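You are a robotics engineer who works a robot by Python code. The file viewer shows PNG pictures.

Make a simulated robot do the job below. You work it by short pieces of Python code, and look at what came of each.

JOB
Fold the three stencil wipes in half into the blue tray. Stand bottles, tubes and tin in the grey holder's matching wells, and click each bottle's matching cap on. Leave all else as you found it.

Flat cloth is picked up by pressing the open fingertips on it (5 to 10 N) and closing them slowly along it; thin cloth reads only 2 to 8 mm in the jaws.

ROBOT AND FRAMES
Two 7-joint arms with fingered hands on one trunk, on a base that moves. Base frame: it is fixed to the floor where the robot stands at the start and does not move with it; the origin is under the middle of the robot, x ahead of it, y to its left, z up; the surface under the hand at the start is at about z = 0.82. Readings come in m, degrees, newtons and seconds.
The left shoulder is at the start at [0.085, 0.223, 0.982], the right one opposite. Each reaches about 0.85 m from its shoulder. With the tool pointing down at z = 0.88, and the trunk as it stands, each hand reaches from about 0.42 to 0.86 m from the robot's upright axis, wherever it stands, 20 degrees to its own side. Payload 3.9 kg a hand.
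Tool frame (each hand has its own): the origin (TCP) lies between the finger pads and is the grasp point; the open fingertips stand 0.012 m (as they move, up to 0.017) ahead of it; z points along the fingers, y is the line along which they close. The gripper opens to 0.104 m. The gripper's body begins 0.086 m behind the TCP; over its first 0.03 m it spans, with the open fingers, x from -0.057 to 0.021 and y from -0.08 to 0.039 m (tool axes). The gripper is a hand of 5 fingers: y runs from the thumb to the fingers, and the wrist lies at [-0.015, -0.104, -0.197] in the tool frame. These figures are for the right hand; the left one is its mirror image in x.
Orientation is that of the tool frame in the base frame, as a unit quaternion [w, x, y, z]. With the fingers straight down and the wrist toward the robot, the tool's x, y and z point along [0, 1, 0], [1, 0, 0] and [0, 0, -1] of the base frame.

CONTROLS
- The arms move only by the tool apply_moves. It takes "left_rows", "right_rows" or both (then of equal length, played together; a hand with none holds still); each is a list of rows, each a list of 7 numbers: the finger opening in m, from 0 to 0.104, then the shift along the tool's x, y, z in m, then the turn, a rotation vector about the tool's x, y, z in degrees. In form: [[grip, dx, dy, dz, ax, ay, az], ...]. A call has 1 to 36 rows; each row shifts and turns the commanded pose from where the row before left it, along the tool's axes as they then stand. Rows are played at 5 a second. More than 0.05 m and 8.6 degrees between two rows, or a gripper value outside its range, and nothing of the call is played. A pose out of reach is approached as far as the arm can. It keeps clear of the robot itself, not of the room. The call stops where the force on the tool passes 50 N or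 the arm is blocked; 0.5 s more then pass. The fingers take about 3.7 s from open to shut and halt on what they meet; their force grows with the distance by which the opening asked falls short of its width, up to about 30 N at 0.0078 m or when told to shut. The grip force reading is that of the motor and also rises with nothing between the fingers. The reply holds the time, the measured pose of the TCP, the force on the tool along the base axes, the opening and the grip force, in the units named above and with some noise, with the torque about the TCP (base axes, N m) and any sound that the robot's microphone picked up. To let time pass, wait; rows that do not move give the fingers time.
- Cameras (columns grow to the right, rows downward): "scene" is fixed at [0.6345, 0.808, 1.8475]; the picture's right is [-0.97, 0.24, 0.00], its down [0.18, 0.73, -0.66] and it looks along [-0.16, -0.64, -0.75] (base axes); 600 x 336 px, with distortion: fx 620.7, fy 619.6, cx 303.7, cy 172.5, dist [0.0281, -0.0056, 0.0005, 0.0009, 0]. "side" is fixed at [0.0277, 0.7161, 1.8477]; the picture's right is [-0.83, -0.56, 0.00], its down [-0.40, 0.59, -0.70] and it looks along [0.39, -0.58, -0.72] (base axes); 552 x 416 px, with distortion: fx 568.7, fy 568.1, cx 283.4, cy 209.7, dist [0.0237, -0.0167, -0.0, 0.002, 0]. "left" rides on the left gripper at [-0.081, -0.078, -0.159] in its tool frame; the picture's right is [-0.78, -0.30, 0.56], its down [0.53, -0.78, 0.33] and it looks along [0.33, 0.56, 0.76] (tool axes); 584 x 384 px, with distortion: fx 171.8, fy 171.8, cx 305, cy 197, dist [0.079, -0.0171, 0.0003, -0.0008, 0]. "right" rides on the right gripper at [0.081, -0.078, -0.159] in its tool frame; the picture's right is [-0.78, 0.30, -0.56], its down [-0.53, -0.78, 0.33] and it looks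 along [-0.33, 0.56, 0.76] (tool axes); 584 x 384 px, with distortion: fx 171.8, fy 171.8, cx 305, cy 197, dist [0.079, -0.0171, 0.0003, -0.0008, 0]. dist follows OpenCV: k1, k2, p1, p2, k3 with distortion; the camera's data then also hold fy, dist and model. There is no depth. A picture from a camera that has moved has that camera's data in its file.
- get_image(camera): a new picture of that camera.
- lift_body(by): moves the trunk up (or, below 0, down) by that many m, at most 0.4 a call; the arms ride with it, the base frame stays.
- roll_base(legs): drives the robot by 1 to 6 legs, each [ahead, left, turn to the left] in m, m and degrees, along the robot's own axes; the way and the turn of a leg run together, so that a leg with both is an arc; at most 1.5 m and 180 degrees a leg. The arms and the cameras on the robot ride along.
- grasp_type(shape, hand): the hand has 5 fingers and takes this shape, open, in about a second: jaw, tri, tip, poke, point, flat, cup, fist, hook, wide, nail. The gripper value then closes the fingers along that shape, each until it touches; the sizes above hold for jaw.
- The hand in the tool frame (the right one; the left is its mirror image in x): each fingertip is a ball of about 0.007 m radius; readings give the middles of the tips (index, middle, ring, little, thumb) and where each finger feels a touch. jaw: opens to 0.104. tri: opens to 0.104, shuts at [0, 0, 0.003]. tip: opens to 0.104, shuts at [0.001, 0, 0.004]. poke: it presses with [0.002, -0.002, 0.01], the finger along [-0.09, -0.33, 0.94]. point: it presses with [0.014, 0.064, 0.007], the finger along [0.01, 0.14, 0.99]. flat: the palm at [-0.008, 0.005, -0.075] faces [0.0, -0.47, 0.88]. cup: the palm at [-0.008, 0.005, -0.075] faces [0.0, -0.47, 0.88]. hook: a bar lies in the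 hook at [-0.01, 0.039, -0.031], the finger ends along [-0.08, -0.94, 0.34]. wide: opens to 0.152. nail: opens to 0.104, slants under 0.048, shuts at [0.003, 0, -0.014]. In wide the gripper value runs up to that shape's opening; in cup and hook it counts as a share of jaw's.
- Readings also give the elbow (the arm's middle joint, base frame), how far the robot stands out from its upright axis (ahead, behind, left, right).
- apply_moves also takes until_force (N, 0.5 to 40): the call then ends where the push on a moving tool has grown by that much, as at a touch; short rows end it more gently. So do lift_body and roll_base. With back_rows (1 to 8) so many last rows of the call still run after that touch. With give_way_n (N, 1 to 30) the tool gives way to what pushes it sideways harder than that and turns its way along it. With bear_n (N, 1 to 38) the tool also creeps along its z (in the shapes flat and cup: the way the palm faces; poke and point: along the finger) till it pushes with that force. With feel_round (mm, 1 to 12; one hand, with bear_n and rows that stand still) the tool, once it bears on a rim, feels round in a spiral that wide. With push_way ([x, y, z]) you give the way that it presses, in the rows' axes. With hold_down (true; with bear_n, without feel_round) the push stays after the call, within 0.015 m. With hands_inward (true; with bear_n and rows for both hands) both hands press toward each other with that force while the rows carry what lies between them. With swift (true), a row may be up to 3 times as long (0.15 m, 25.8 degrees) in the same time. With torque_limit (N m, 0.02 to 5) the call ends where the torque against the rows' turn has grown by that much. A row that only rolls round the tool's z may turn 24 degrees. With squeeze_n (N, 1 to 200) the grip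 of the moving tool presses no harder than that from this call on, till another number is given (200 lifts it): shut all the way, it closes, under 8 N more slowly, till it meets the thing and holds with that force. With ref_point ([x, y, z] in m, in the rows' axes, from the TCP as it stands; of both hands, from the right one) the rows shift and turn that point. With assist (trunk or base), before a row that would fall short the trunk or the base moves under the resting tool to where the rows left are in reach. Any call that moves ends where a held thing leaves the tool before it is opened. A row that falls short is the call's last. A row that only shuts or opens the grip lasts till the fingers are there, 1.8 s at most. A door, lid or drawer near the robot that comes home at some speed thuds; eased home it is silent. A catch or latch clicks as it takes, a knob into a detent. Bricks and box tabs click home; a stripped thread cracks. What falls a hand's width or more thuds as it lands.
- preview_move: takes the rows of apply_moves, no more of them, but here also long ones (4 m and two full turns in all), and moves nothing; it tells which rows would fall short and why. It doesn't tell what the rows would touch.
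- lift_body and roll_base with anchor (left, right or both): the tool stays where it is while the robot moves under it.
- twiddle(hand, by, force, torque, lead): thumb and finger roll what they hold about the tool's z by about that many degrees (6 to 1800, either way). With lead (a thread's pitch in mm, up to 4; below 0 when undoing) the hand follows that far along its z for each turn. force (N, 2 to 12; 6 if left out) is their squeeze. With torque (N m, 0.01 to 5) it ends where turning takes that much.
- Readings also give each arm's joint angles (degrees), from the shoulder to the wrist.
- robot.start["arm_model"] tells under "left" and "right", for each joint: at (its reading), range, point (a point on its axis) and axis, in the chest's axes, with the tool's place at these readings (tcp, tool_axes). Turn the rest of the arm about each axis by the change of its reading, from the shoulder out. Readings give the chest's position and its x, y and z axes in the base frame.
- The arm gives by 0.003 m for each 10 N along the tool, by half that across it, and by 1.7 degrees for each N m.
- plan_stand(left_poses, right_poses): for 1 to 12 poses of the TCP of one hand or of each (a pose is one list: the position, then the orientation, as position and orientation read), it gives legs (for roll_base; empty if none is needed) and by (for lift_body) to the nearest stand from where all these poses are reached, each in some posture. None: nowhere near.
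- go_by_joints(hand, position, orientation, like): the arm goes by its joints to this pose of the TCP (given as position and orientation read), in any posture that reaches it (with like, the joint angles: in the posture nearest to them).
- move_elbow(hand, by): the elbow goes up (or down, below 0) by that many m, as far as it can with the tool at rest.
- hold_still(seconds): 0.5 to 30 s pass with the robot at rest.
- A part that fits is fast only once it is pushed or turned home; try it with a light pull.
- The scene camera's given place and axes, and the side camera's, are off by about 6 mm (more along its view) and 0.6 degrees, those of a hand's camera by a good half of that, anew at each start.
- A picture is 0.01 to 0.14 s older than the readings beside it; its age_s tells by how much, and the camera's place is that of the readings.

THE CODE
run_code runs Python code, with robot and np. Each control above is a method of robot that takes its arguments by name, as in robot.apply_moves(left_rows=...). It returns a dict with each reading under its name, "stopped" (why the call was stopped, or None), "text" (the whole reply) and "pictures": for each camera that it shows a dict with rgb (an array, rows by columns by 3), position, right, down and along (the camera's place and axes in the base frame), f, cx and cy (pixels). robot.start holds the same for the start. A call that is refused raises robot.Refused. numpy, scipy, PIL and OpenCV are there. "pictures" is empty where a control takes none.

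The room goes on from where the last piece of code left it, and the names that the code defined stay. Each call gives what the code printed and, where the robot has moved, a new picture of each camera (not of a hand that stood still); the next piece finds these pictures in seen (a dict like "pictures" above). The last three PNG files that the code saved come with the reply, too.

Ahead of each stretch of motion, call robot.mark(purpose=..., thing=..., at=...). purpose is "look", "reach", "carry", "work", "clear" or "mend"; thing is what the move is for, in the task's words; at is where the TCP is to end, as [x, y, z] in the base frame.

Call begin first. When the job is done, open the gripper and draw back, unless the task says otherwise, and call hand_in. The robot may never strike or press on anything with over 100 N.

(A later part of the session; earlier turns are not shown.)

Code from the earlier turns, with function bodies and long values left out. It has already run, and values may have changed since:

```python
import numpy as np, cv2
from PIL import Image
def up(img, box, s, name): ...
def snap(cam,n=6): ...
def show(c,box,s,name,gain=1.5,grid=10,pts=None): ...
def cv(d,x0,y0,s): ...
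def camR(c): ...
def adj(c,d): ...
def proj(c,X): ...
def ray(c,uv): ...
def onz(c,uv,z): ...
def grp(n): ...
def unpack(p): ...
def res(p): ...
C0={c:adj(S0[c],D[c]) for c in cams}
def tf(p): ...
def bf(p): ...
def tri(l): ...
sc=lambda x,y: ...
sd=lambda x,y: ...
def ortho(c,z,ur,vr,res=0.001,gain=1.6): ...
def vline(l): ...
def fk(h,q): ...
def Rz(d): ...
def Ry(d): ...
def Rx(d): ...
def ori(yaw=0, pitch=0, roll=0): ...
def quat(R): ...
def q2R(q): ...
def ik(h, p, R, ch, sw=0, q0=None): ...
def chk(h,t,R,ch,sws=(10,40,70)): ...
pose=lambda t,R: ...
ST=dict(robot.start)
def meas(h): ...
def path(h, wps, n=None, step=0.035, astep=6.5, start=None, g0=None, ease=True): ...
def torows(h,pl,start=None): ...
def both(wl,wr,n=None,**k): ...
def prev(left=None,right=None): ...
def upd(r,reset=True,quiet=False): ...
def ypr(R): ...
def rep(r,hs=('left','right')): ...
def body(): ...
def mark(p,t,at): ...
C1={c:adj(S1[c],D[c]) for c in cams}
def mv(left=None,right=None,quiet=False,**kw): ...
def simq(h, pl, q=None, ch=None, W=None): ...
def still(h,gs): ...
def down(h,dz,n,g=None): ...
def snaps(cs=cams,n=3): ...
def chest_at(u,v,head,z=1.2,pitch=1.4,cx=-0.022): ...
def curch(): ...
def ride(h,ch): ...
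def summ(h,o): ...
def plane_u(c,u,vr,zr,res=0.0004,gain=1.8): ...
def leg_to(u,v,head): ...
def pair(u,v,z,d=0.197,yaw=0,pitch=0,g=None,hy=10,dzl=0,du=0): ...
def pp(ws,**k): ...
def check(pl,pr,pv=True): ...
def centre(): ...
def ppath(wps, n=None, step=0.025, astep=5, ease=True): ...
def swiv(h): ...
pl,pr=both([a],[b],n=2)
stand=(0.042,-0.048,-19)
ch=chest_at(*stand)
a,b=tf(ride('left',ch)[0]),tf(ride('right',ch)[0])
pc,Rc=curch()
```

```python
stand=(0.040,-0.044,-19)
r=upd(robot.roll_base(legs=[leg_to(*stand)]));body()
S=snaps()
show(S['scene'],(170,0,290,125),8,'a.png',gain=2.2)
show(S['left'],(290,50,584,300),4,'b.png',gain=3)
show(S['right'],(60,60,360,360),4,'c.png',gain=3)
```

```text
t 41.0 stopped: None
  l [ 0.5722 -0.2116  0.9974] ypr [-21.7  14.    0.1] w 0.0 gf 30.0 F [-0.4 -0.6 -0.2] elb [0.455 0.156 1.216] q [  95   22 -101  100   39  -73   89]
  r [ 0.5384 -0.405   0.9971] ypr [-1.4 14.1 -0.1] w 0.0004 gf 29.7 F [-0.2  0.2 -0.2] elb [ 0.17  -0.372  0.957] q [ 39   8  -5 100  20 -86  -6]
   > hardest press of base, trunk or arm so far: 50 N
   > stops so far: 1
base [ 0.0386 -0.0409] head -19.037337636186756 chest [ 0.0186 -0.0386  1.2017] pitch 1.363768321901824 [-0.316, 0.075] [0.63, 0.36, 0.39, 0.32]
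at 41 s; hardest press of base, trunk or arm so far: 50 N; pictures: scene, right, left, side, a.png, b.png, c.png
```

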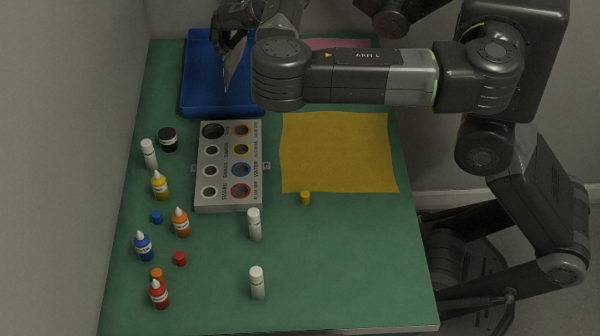

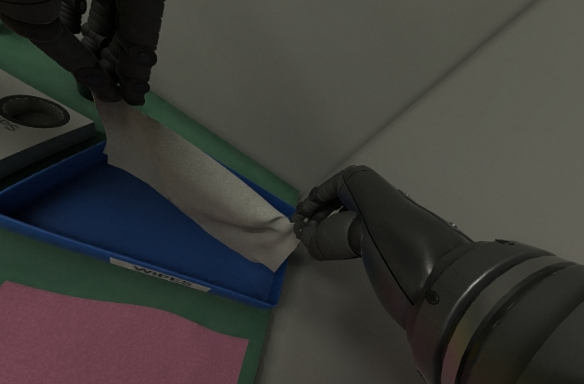

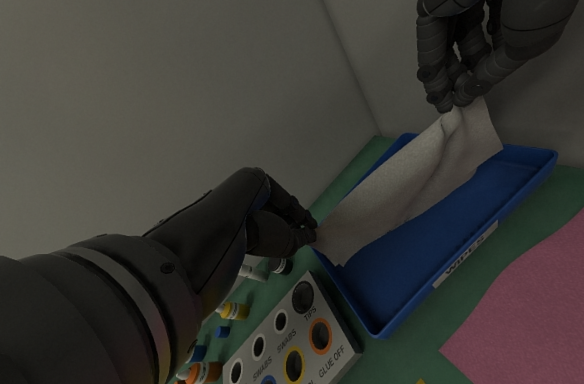

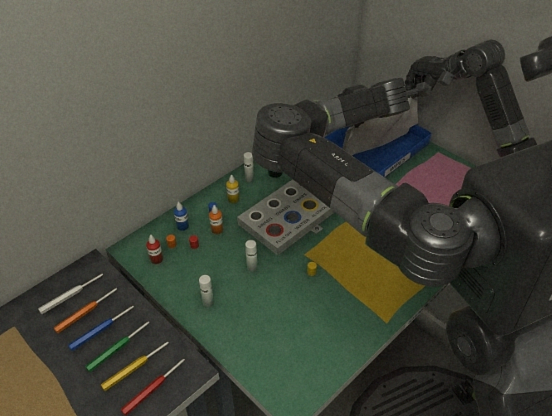

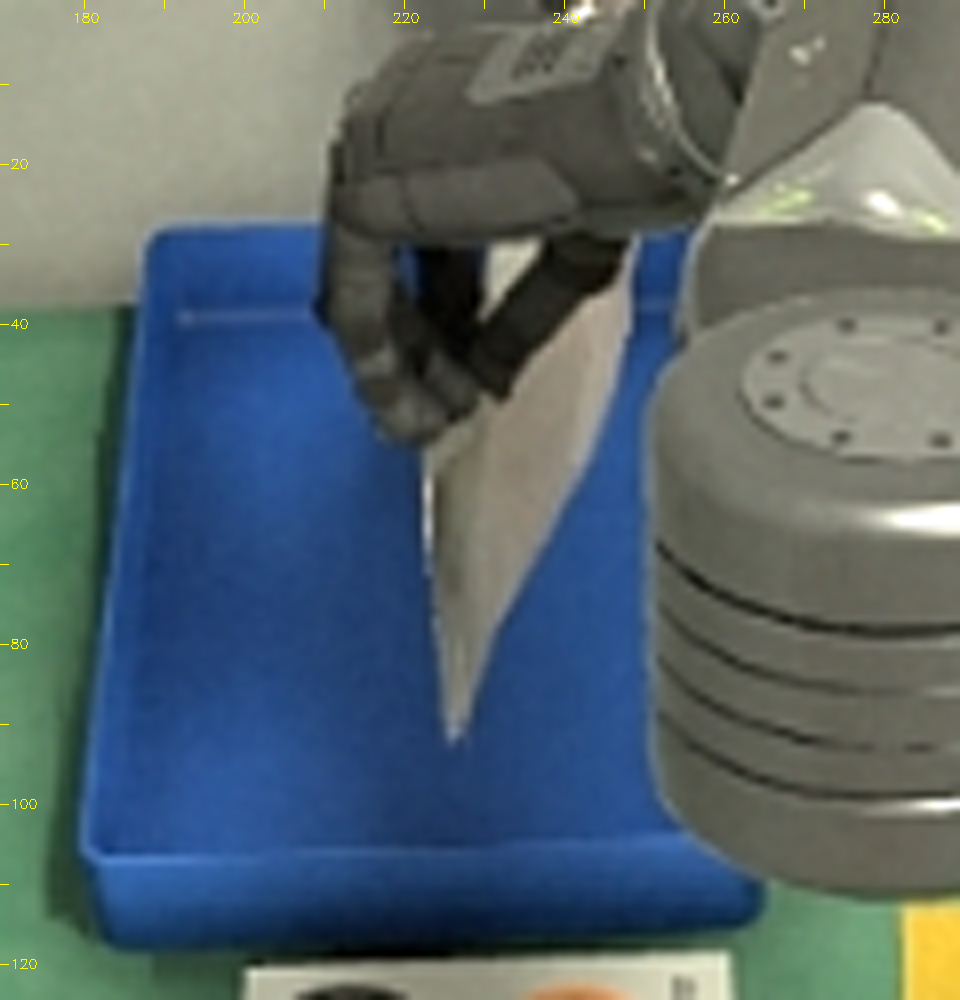

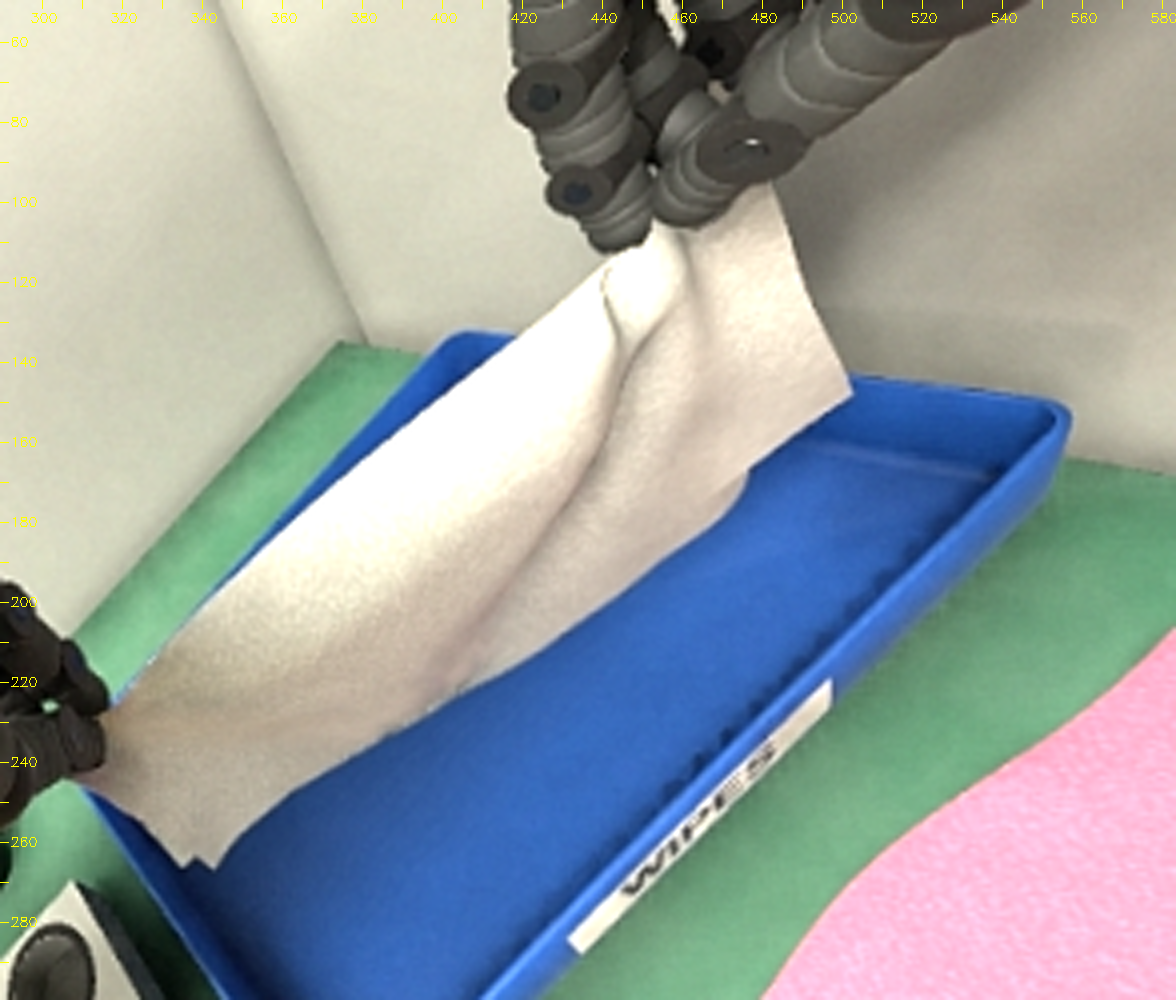

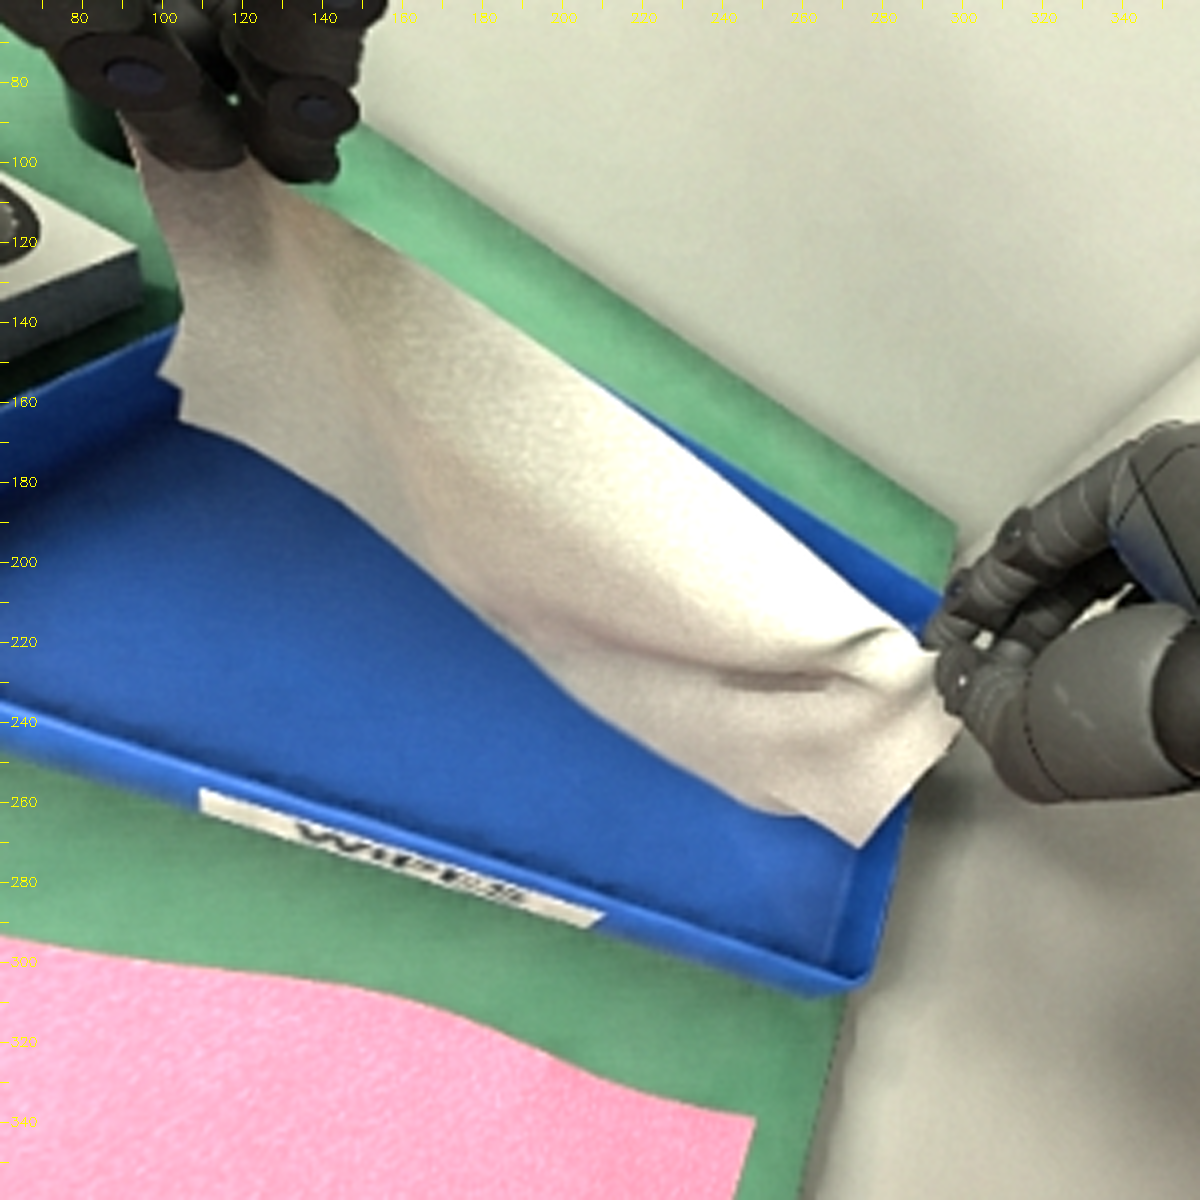

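```python
L=lambda x,y:(290+x/4-.5,50+y/4-.5);Rr=lambda x,y:(60+x/4-.5,60+y/4-.5)
print('near right',tf(tri([(S['left'],L(853,393)),(S['right'],Rr(860,848))])))
print('left a',tf(tri([(S['left'],L(215,870)),(S['right'],Rr(180,420))])))
print('left b',tf(tri([(S['left'],L(182,868)),(S['right'],Rr(158,375))])))
print('tray NR',tf(tri([(S['left'],L(1060,408)),(S['right'],Rr(865,978))])))
print('table FR',tf(tri([(S['left'],L(340,341)),(S['right'],Rr(957,523))])))
w=vline([(C0['side'],(280+413/5,20/5)),(C0['side'],(280+375/5,420/5)),(S['left'],L(225,0)),(S['left'],L(362,335)),(C0['right'],(280+1200/4,100+458/4)),(C0['right'],(280+760/4,100+520/4))]);print(tf(np.r_[w,0]))
Image.fromarray(np.vstack([np.hstack([ortho(C1[k],0.861,(0.47,0.72),(-0.5,-0.13),0.0005) for k in('scene','side')]),np.hstack([ortho(S[k],0.861,(0.47,0.72),(-0.5,-0.13),0.0005,gain=3) for k in('left','right')])])).save('a.png')
```

```text
near right [ 0.5271 -0.4344  0.8954]
left a [ 0.5795 -0.192   0.8705]
left b [ 0.584  -0.1841  0.8807]
tray NR [ 0.5005 -0.4681  0.8583]
table FR [ 0.7974 -0.4765  0.8251]
[ 0.7965 -0.4949  0.    ]
at 41 s; hardest press of base, trunk or arm so far: 50 N; pictures: a.png
```

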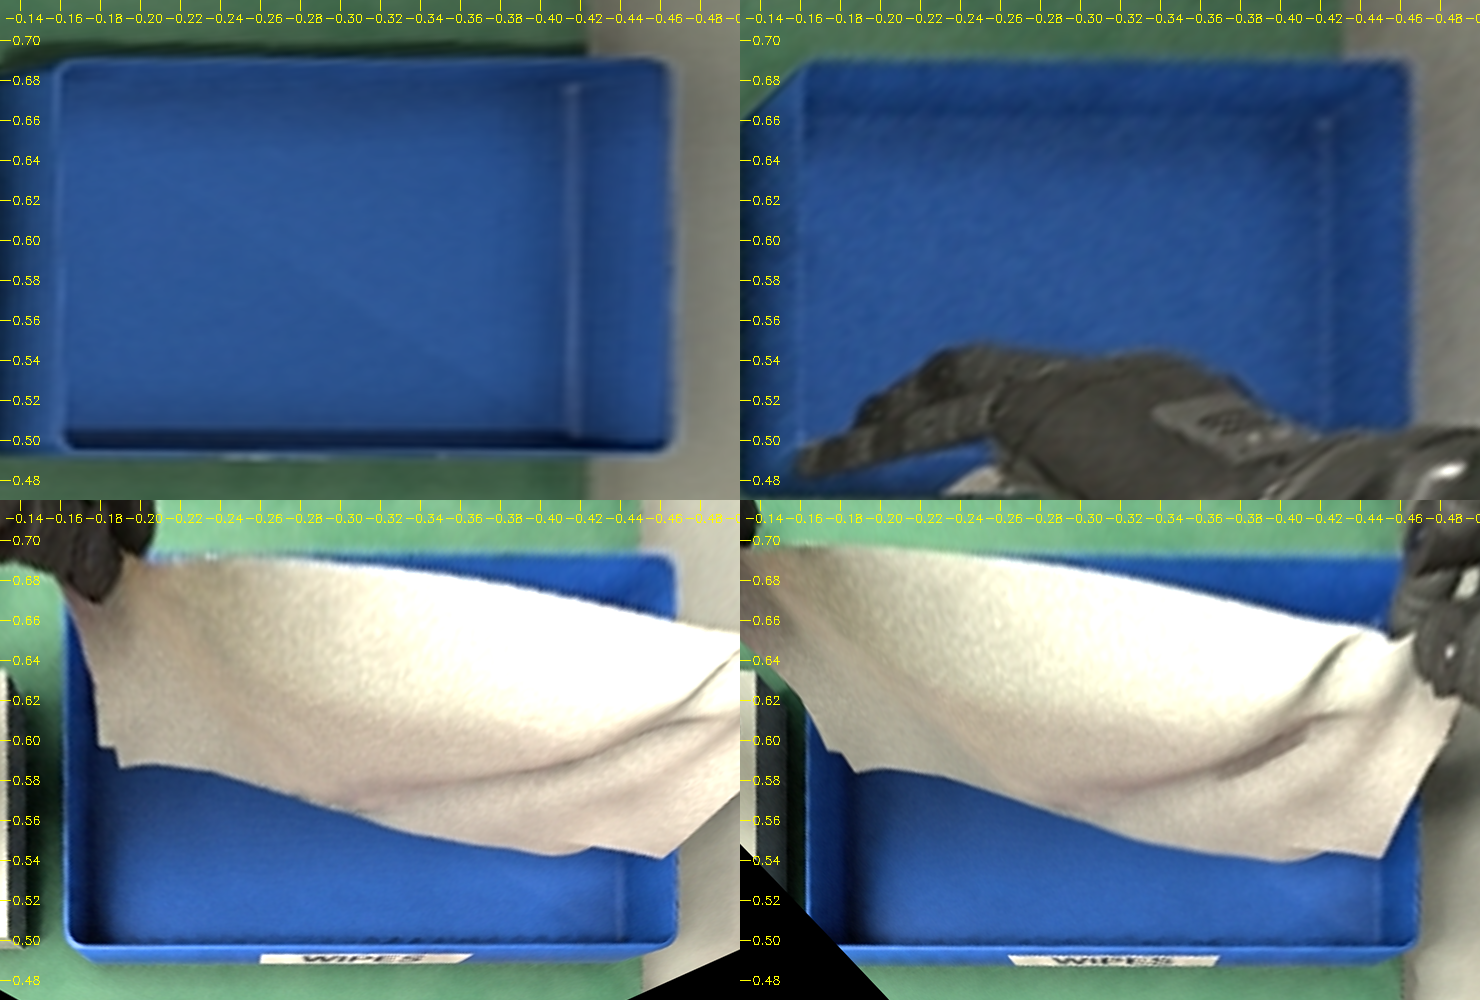

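```python
pl,pr=both([([0.524,-0.209,0.946],ori(-21,12))],[([0.538,-0.405,0.926],ori(-1,12))],n=2)
check(pl,pr,False)
r=mv(pl,pr);print(swiv('right'))
```

```text
left err 0.000 margin [ 78  43  43  38 127  38  75] elbow v 0.145..0.151 z>1.19 end [  90   20 -104  106   34  -77   97] [0.46 0.14 1.19]
    right err 0.000 margin [ 99  31 141  46 144  33 163] elbow v -0.368..-0.363 z>0.93 end [ 33   8  -6  96  20 -78  -9] [ 0.14 -0.36  0.93]
    cams 0.069  sep 0.195..0.198  rows 2
t 43.5 stopped: None
  l [ 0.5248 -0.2079  0.946 ] ypr [-20.9  12.1   0.1] w 0.0 gf 29.7 F [-0.2 -0.  -0.5] elb [0.455 0.147 1.188] q [  90   20 -104  106   34  -78   97]
  r [ 0.5381 -0.4041  0.9266] ypr [-1.  12.  -0.1] w 0.0004 gf 30.4 F [-0.6  0.2 -0.1] elb [ 0.135 -0.391  0.942] q [ 34  14 -12  96  24 -76  -2]
   > left joints allow a turn about the tool's z of: [60.0, -100.0]
   > right joints allow a turn about the tool's z of: [170.0, -130.0]
   > hardest press of base, trunk or arm so far: 50 N
   > stops so far: 1
18.007458847873092
at 43 s; hardest press of base, trunk or arm so far: 50 N; pictures: scene, right, left, side
```

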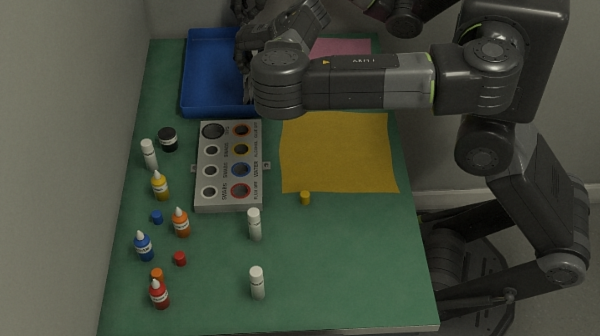

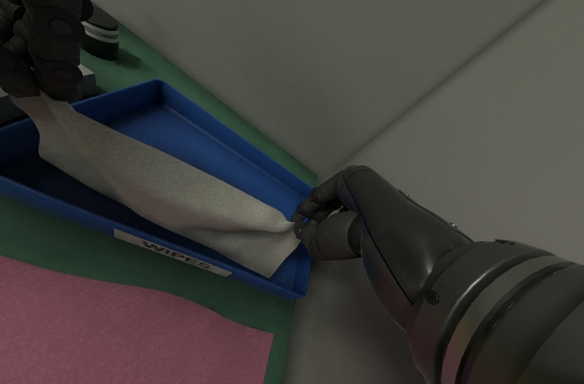

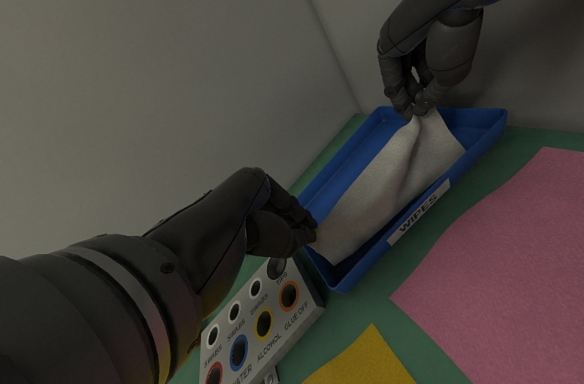

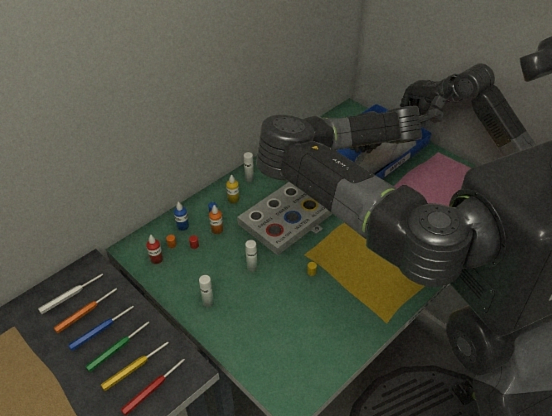

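```python
pl=[(bf([0.566,-0.209,0.930]),ori(-21,10),0),(bf([0.608,-0.209,0.903]),ori(-21,8),0),(bf([0.645,-0.209,0.872]),ori(-21,6),0)]
pr=[(bf([0.575,-0.404,0.913]),ori(-1,10),0),(bf([0.610,-0.404,0.890]),ori(-1,8),0),(bf([0.640,-0.404,0.864]),ori(-1,6),0)]
def worst(pr,rate=5,sw0=None,ch=None):
    sw=swiv('right') if sw0 is None else sw0;o=[]
    for i,(P_,R_,g) in enumerate(pr):
        q,e,pts=ik('right',P_,R_,ch or curch(),sw+rate*(i+1),q0=np.array(ST['right_joint angles']));o.append((round(float(tf(pts[3])[1]),3),round(float(tf(pts[5])[1]),3),int(q[3]),int(q[5]),round(float(e),3)))
    print('    worst elbow v, wrist v, J4, J6, err',o);return min(x[0] for x in o)
check(pl,pr);w=worst(pr)
if w>-0.415:
    mark('work','white stencil wipe',[0.64,-0.404,0.864])
    r=mv(pl,pr);print(swiv('right'))
```

```text
left err 0.000 margin [ 81  39  42  47 121  46  81] elbow v 0.125..0.147 z>1.15 end [  84   16 -105   73   43  -54   78] [0.45 0.12 1.15]
    right err 0.000 margin [105  28 131  54 142  43 164] elbow v -0.386..-0.368 z>0.96 end [ 50   5 -16  56  21 -60  -8] [ 0.22 -0.37  1.  ]
    cams 0.064  sep 0.195..0.196  rows 3
PREVIEW every row is in reach
left fingertips at the last pose, as now bent (base frame): [[0.592, -0.338, 0.867], [0.596, -0.319, 0.868], [0.607, -0.307, 0.872], [0.615, -0.293, 0.884], [0.586, -0.327, 0.868]]
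right fingertips at the last pose, as now bent (base frame): [[0.56, -0.515, 0.86], [0.552, -0.532, 0.863], [0.546, -0.547, 0.865], [0.543, -0.562, 0.877], [0.551, -0.519, 0.865]]
    worst elbow v, wrist v, J4, J6, err [(-0.404, -0.417, 84, -70, 0.0), (-0.408, -0.417, 70, -63, 0.0), (-0.403, -0.417, 55, -56, 0.0)]
t 44.8 stopped: None
  l [ 0.6456 -0.2081  0.8722] ypr [-20.9   5.7  -0. ] w 0.0 gf 29.9 F [-0.1  0.1 -0.5] elb [0.451 0.127 1.154] q [  84   17 -104   74   43  -54   78]
  r [ 0.641  -0.4028  0.8646] ypr [-1.3  6.  -0.1] w 0.0004 gf 29.8 F [-0.3  0.3 -0.5] elb [ 0.214 -0.393  1.011] q [ 52  10 -28  57  28 -58  -1]
   > left joints allow a turn about the tool's z of: [30.0, -80.0]
   > right joints allow a turn about the tool's z of: [80.0, -40.0]
   > hardest press of base, trunk or arm so far: 50 N
   > stops so far: 1
28.146794678439672
at 45 s; hardest press of base, trunk or arm so far: 50 N; pictures: scene, right, left, side
```

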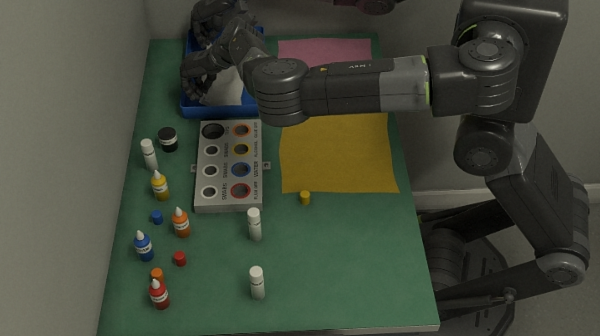

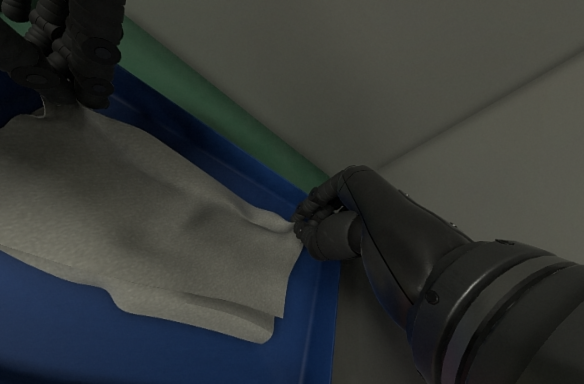

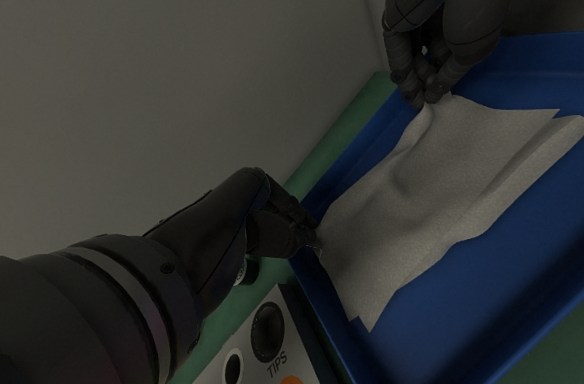

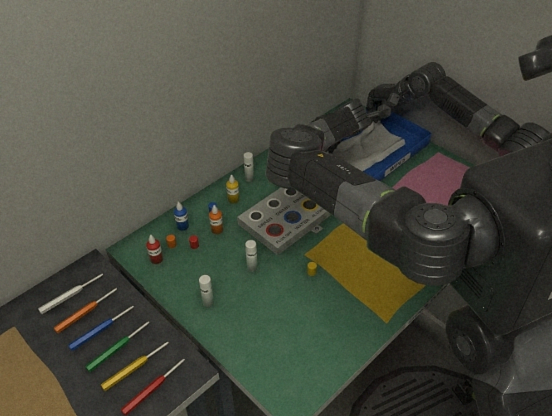

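```python
S=snaps(['left','right'])
Image.fromarray(np.vstack([ortho(S[k],0.827,(0.47,0.72),(-0.5,-0.13),0.0004,gain=3) for k in('left','right')])).save('a.png')
show(S['left'],(290,50,584,350),4,'b.png',gain=3)
```

```text
at 45 s; hardest press of base, trunk or arm so far: 50 N; pictures: a.png, b.png
```

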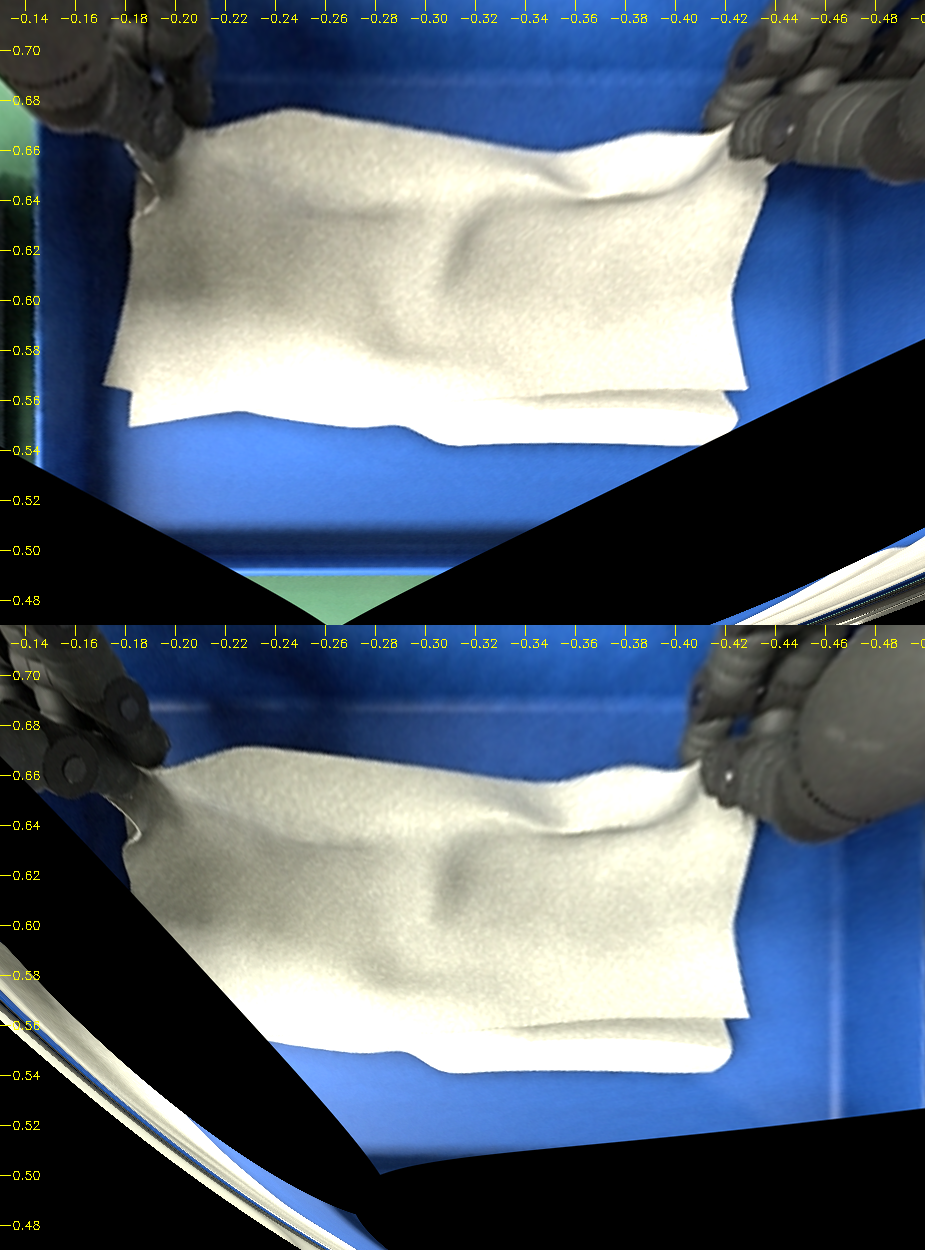

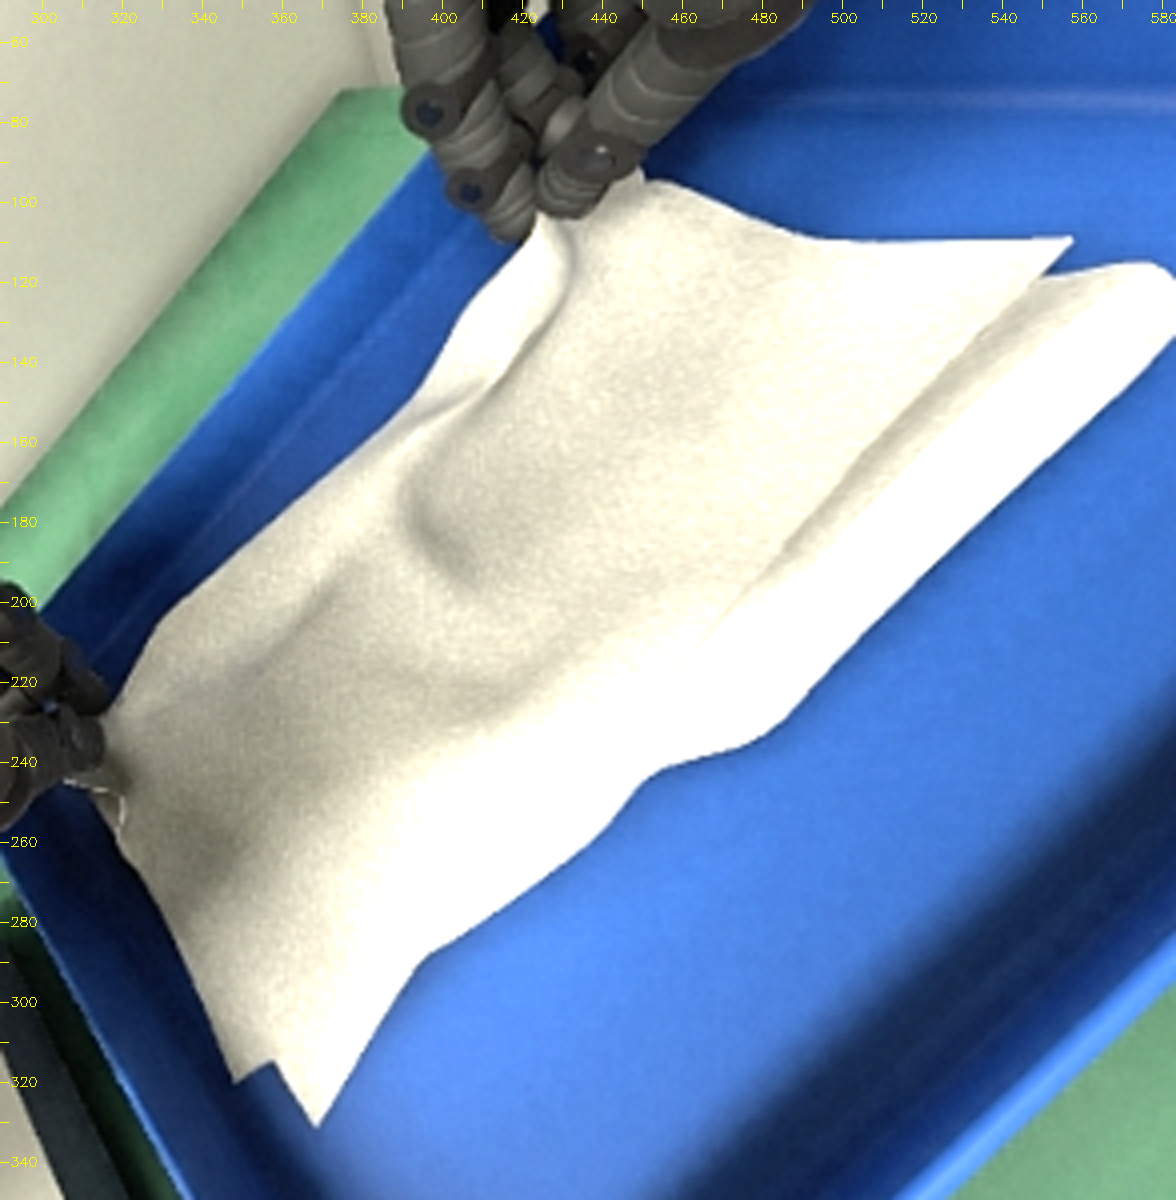

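```python
mark('clear','white stencil wipe',[0.64,-0.40,0.91])
pl=still('left',[0.035])+[(bf([0.645,-0.209,0.915]),ori(-21,6),0.04)]
pr=still('right',[0.035])+[(bf([0.641,-0.400,0.908]),ori(-3,6),0.04)]
w=worst(pr)
if w>-0.418: r=mv(pl,pr);print(swiv('right'))
S=snaps(['left','right'])
Image.fromarray(np.vstack([ortho(S[k],0.827,(0.47,0.72),(-0.5,-0.13),0.0004,gain=2.5) for k in('left','right')])).save('a.png')
show(S['left'],(290,50,584,350),4,'b.png',gain=2.5)
```

```text
worst elbow v, wrist v, J4, J6, err [(-0.404, -0.417, 56, -56, 0.0), (-0.418, -0.408, 61, -61, 0.0)]
at 45 s; hardest press of base, trunk or arm so far: 50 N; pictures: a.png, b.png
```

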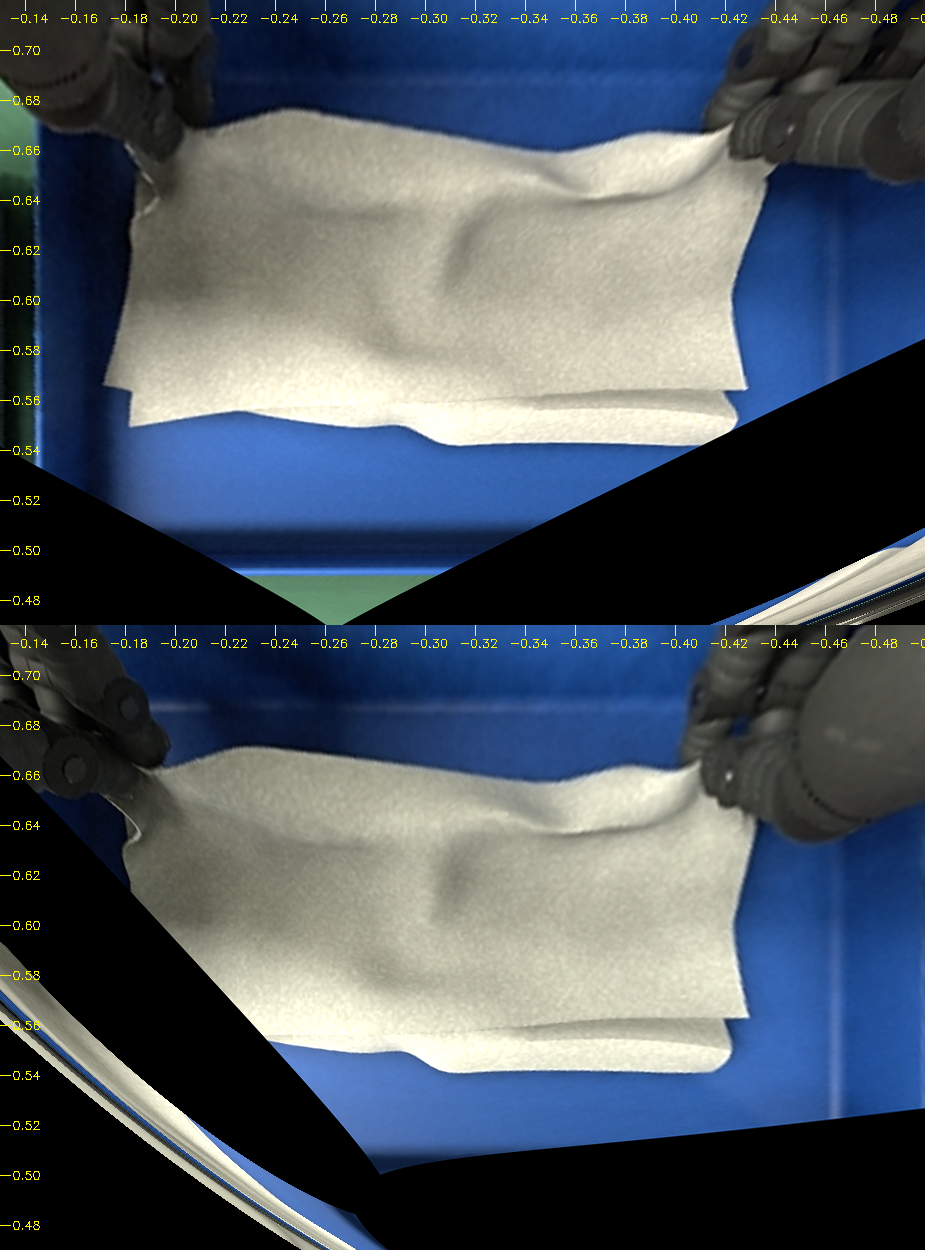

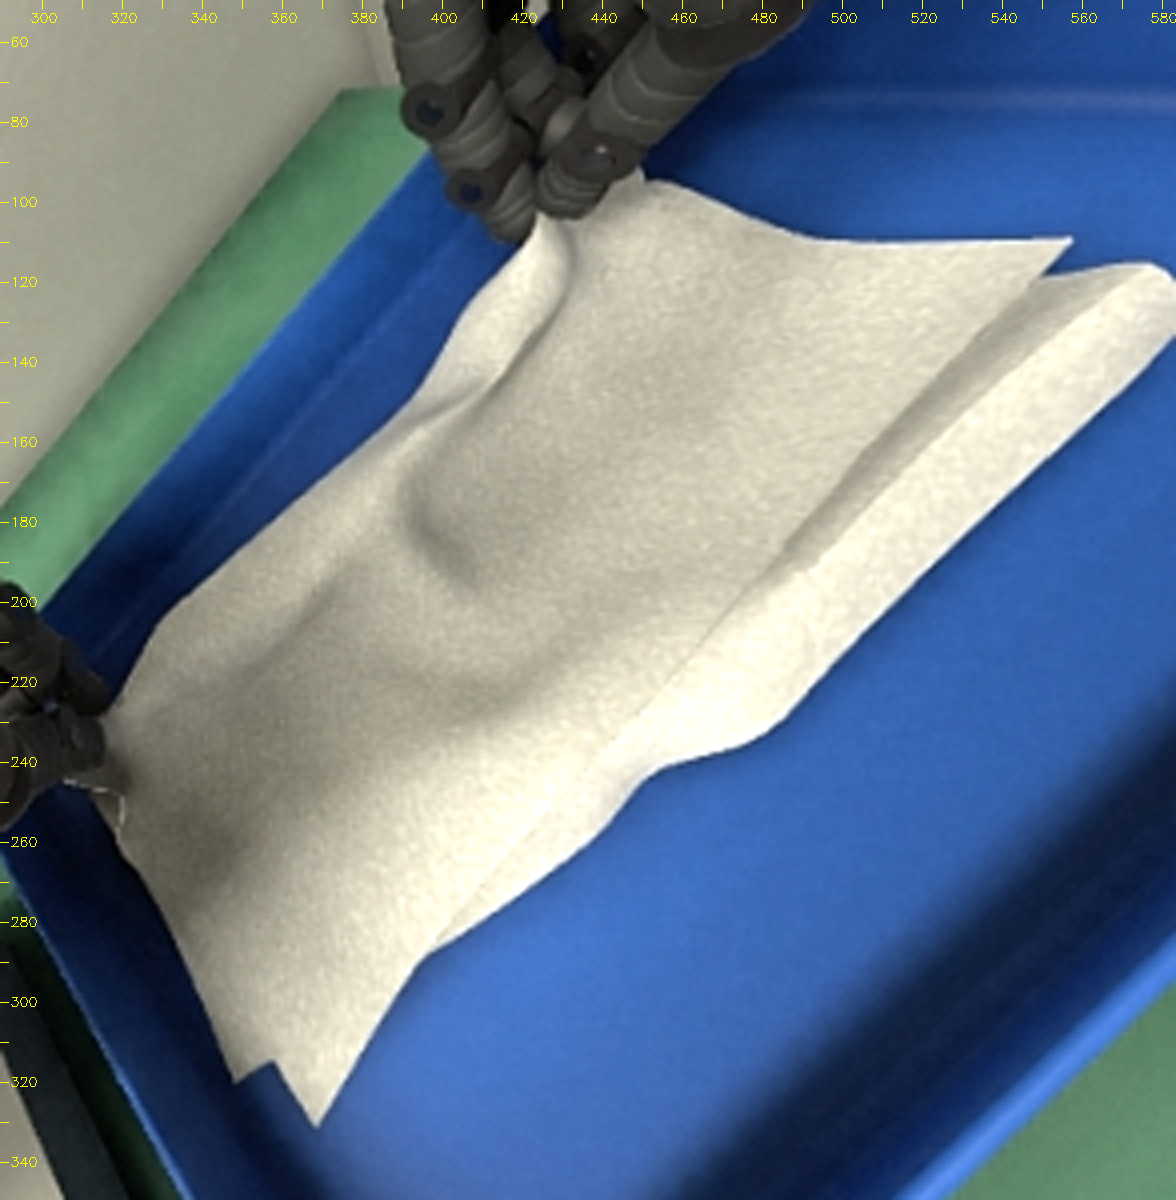

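```python
r=upd(robot.move_elbow(hand='right',by=-0.02),quiet=True);print(swiv('right'),tf(ST['right_elbow']))
r=mv(still('left',[0.032]),still('right',[0.032]),quiet=True);print(swiv('right'),tf(ST['right_elbow']))
pl=[(bf([0.647,-0.211,0.912]),ori(-21,3),0.032)]
pr=[(bf([0.641,-0.402,0.908]),ori(-4,3),0.032)]
w=worst(pr)
if w>-0.415: r=mv(pl,pr);print(swiv('right'))
S=snaps(['left','right'])
Image.fromarray(np.vstack([ortho(S[k],0.827,(0.47,0.72),(-0.5,-0.13),0.0004,gain=2.5) for k in('left','right')])).save('a.png')
show(S['left'],(290,50,584,350),4,'b.png',gain=2.5)
```

```text
21.70471398136221 [ 0.2162 -0.3791  1.005 ]
21.710368971584188 [ 0.2162 -0.3791  1.005 ]
    worst elbow v, wrist v, J4, J6, err [(-0.392, -0.409, 57, -66, 0.0)]
t 47.7 stopped: None
  l [ 0.6462 -0.2106  0.9116] ypr [-20.8   2.9  -0. ] w 0.0326 gf 0.0 F [ 0.2  0.1 -0.1] elb [0.453 0.126 1.175] q [  87   16 -102   73   51  -58   71]
  r [ 0.641  -0.4015  0.9081] ypr [-3.7  3.  -0. ] w 0.0318 gf 0.0 F [-0.5 -0.3 -0.3] elb [ 0.231 -0.38   1.025] q [ 55   7 -22  58  22 -68   0]
   > left joints allow a turn about the tool's z of: [90.0, -70.0]
   > right joints allow a turn about the tool's z of: [80.0, -40.0]
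   > hardest press of base, trunk or arm so far: 50 N
   > stops so far: 1
21.628511208837107
at 48 s; hardest press of base, trunk or arm so far: 50 N; pictures: scene, right, left, side, a.png, b.png
```

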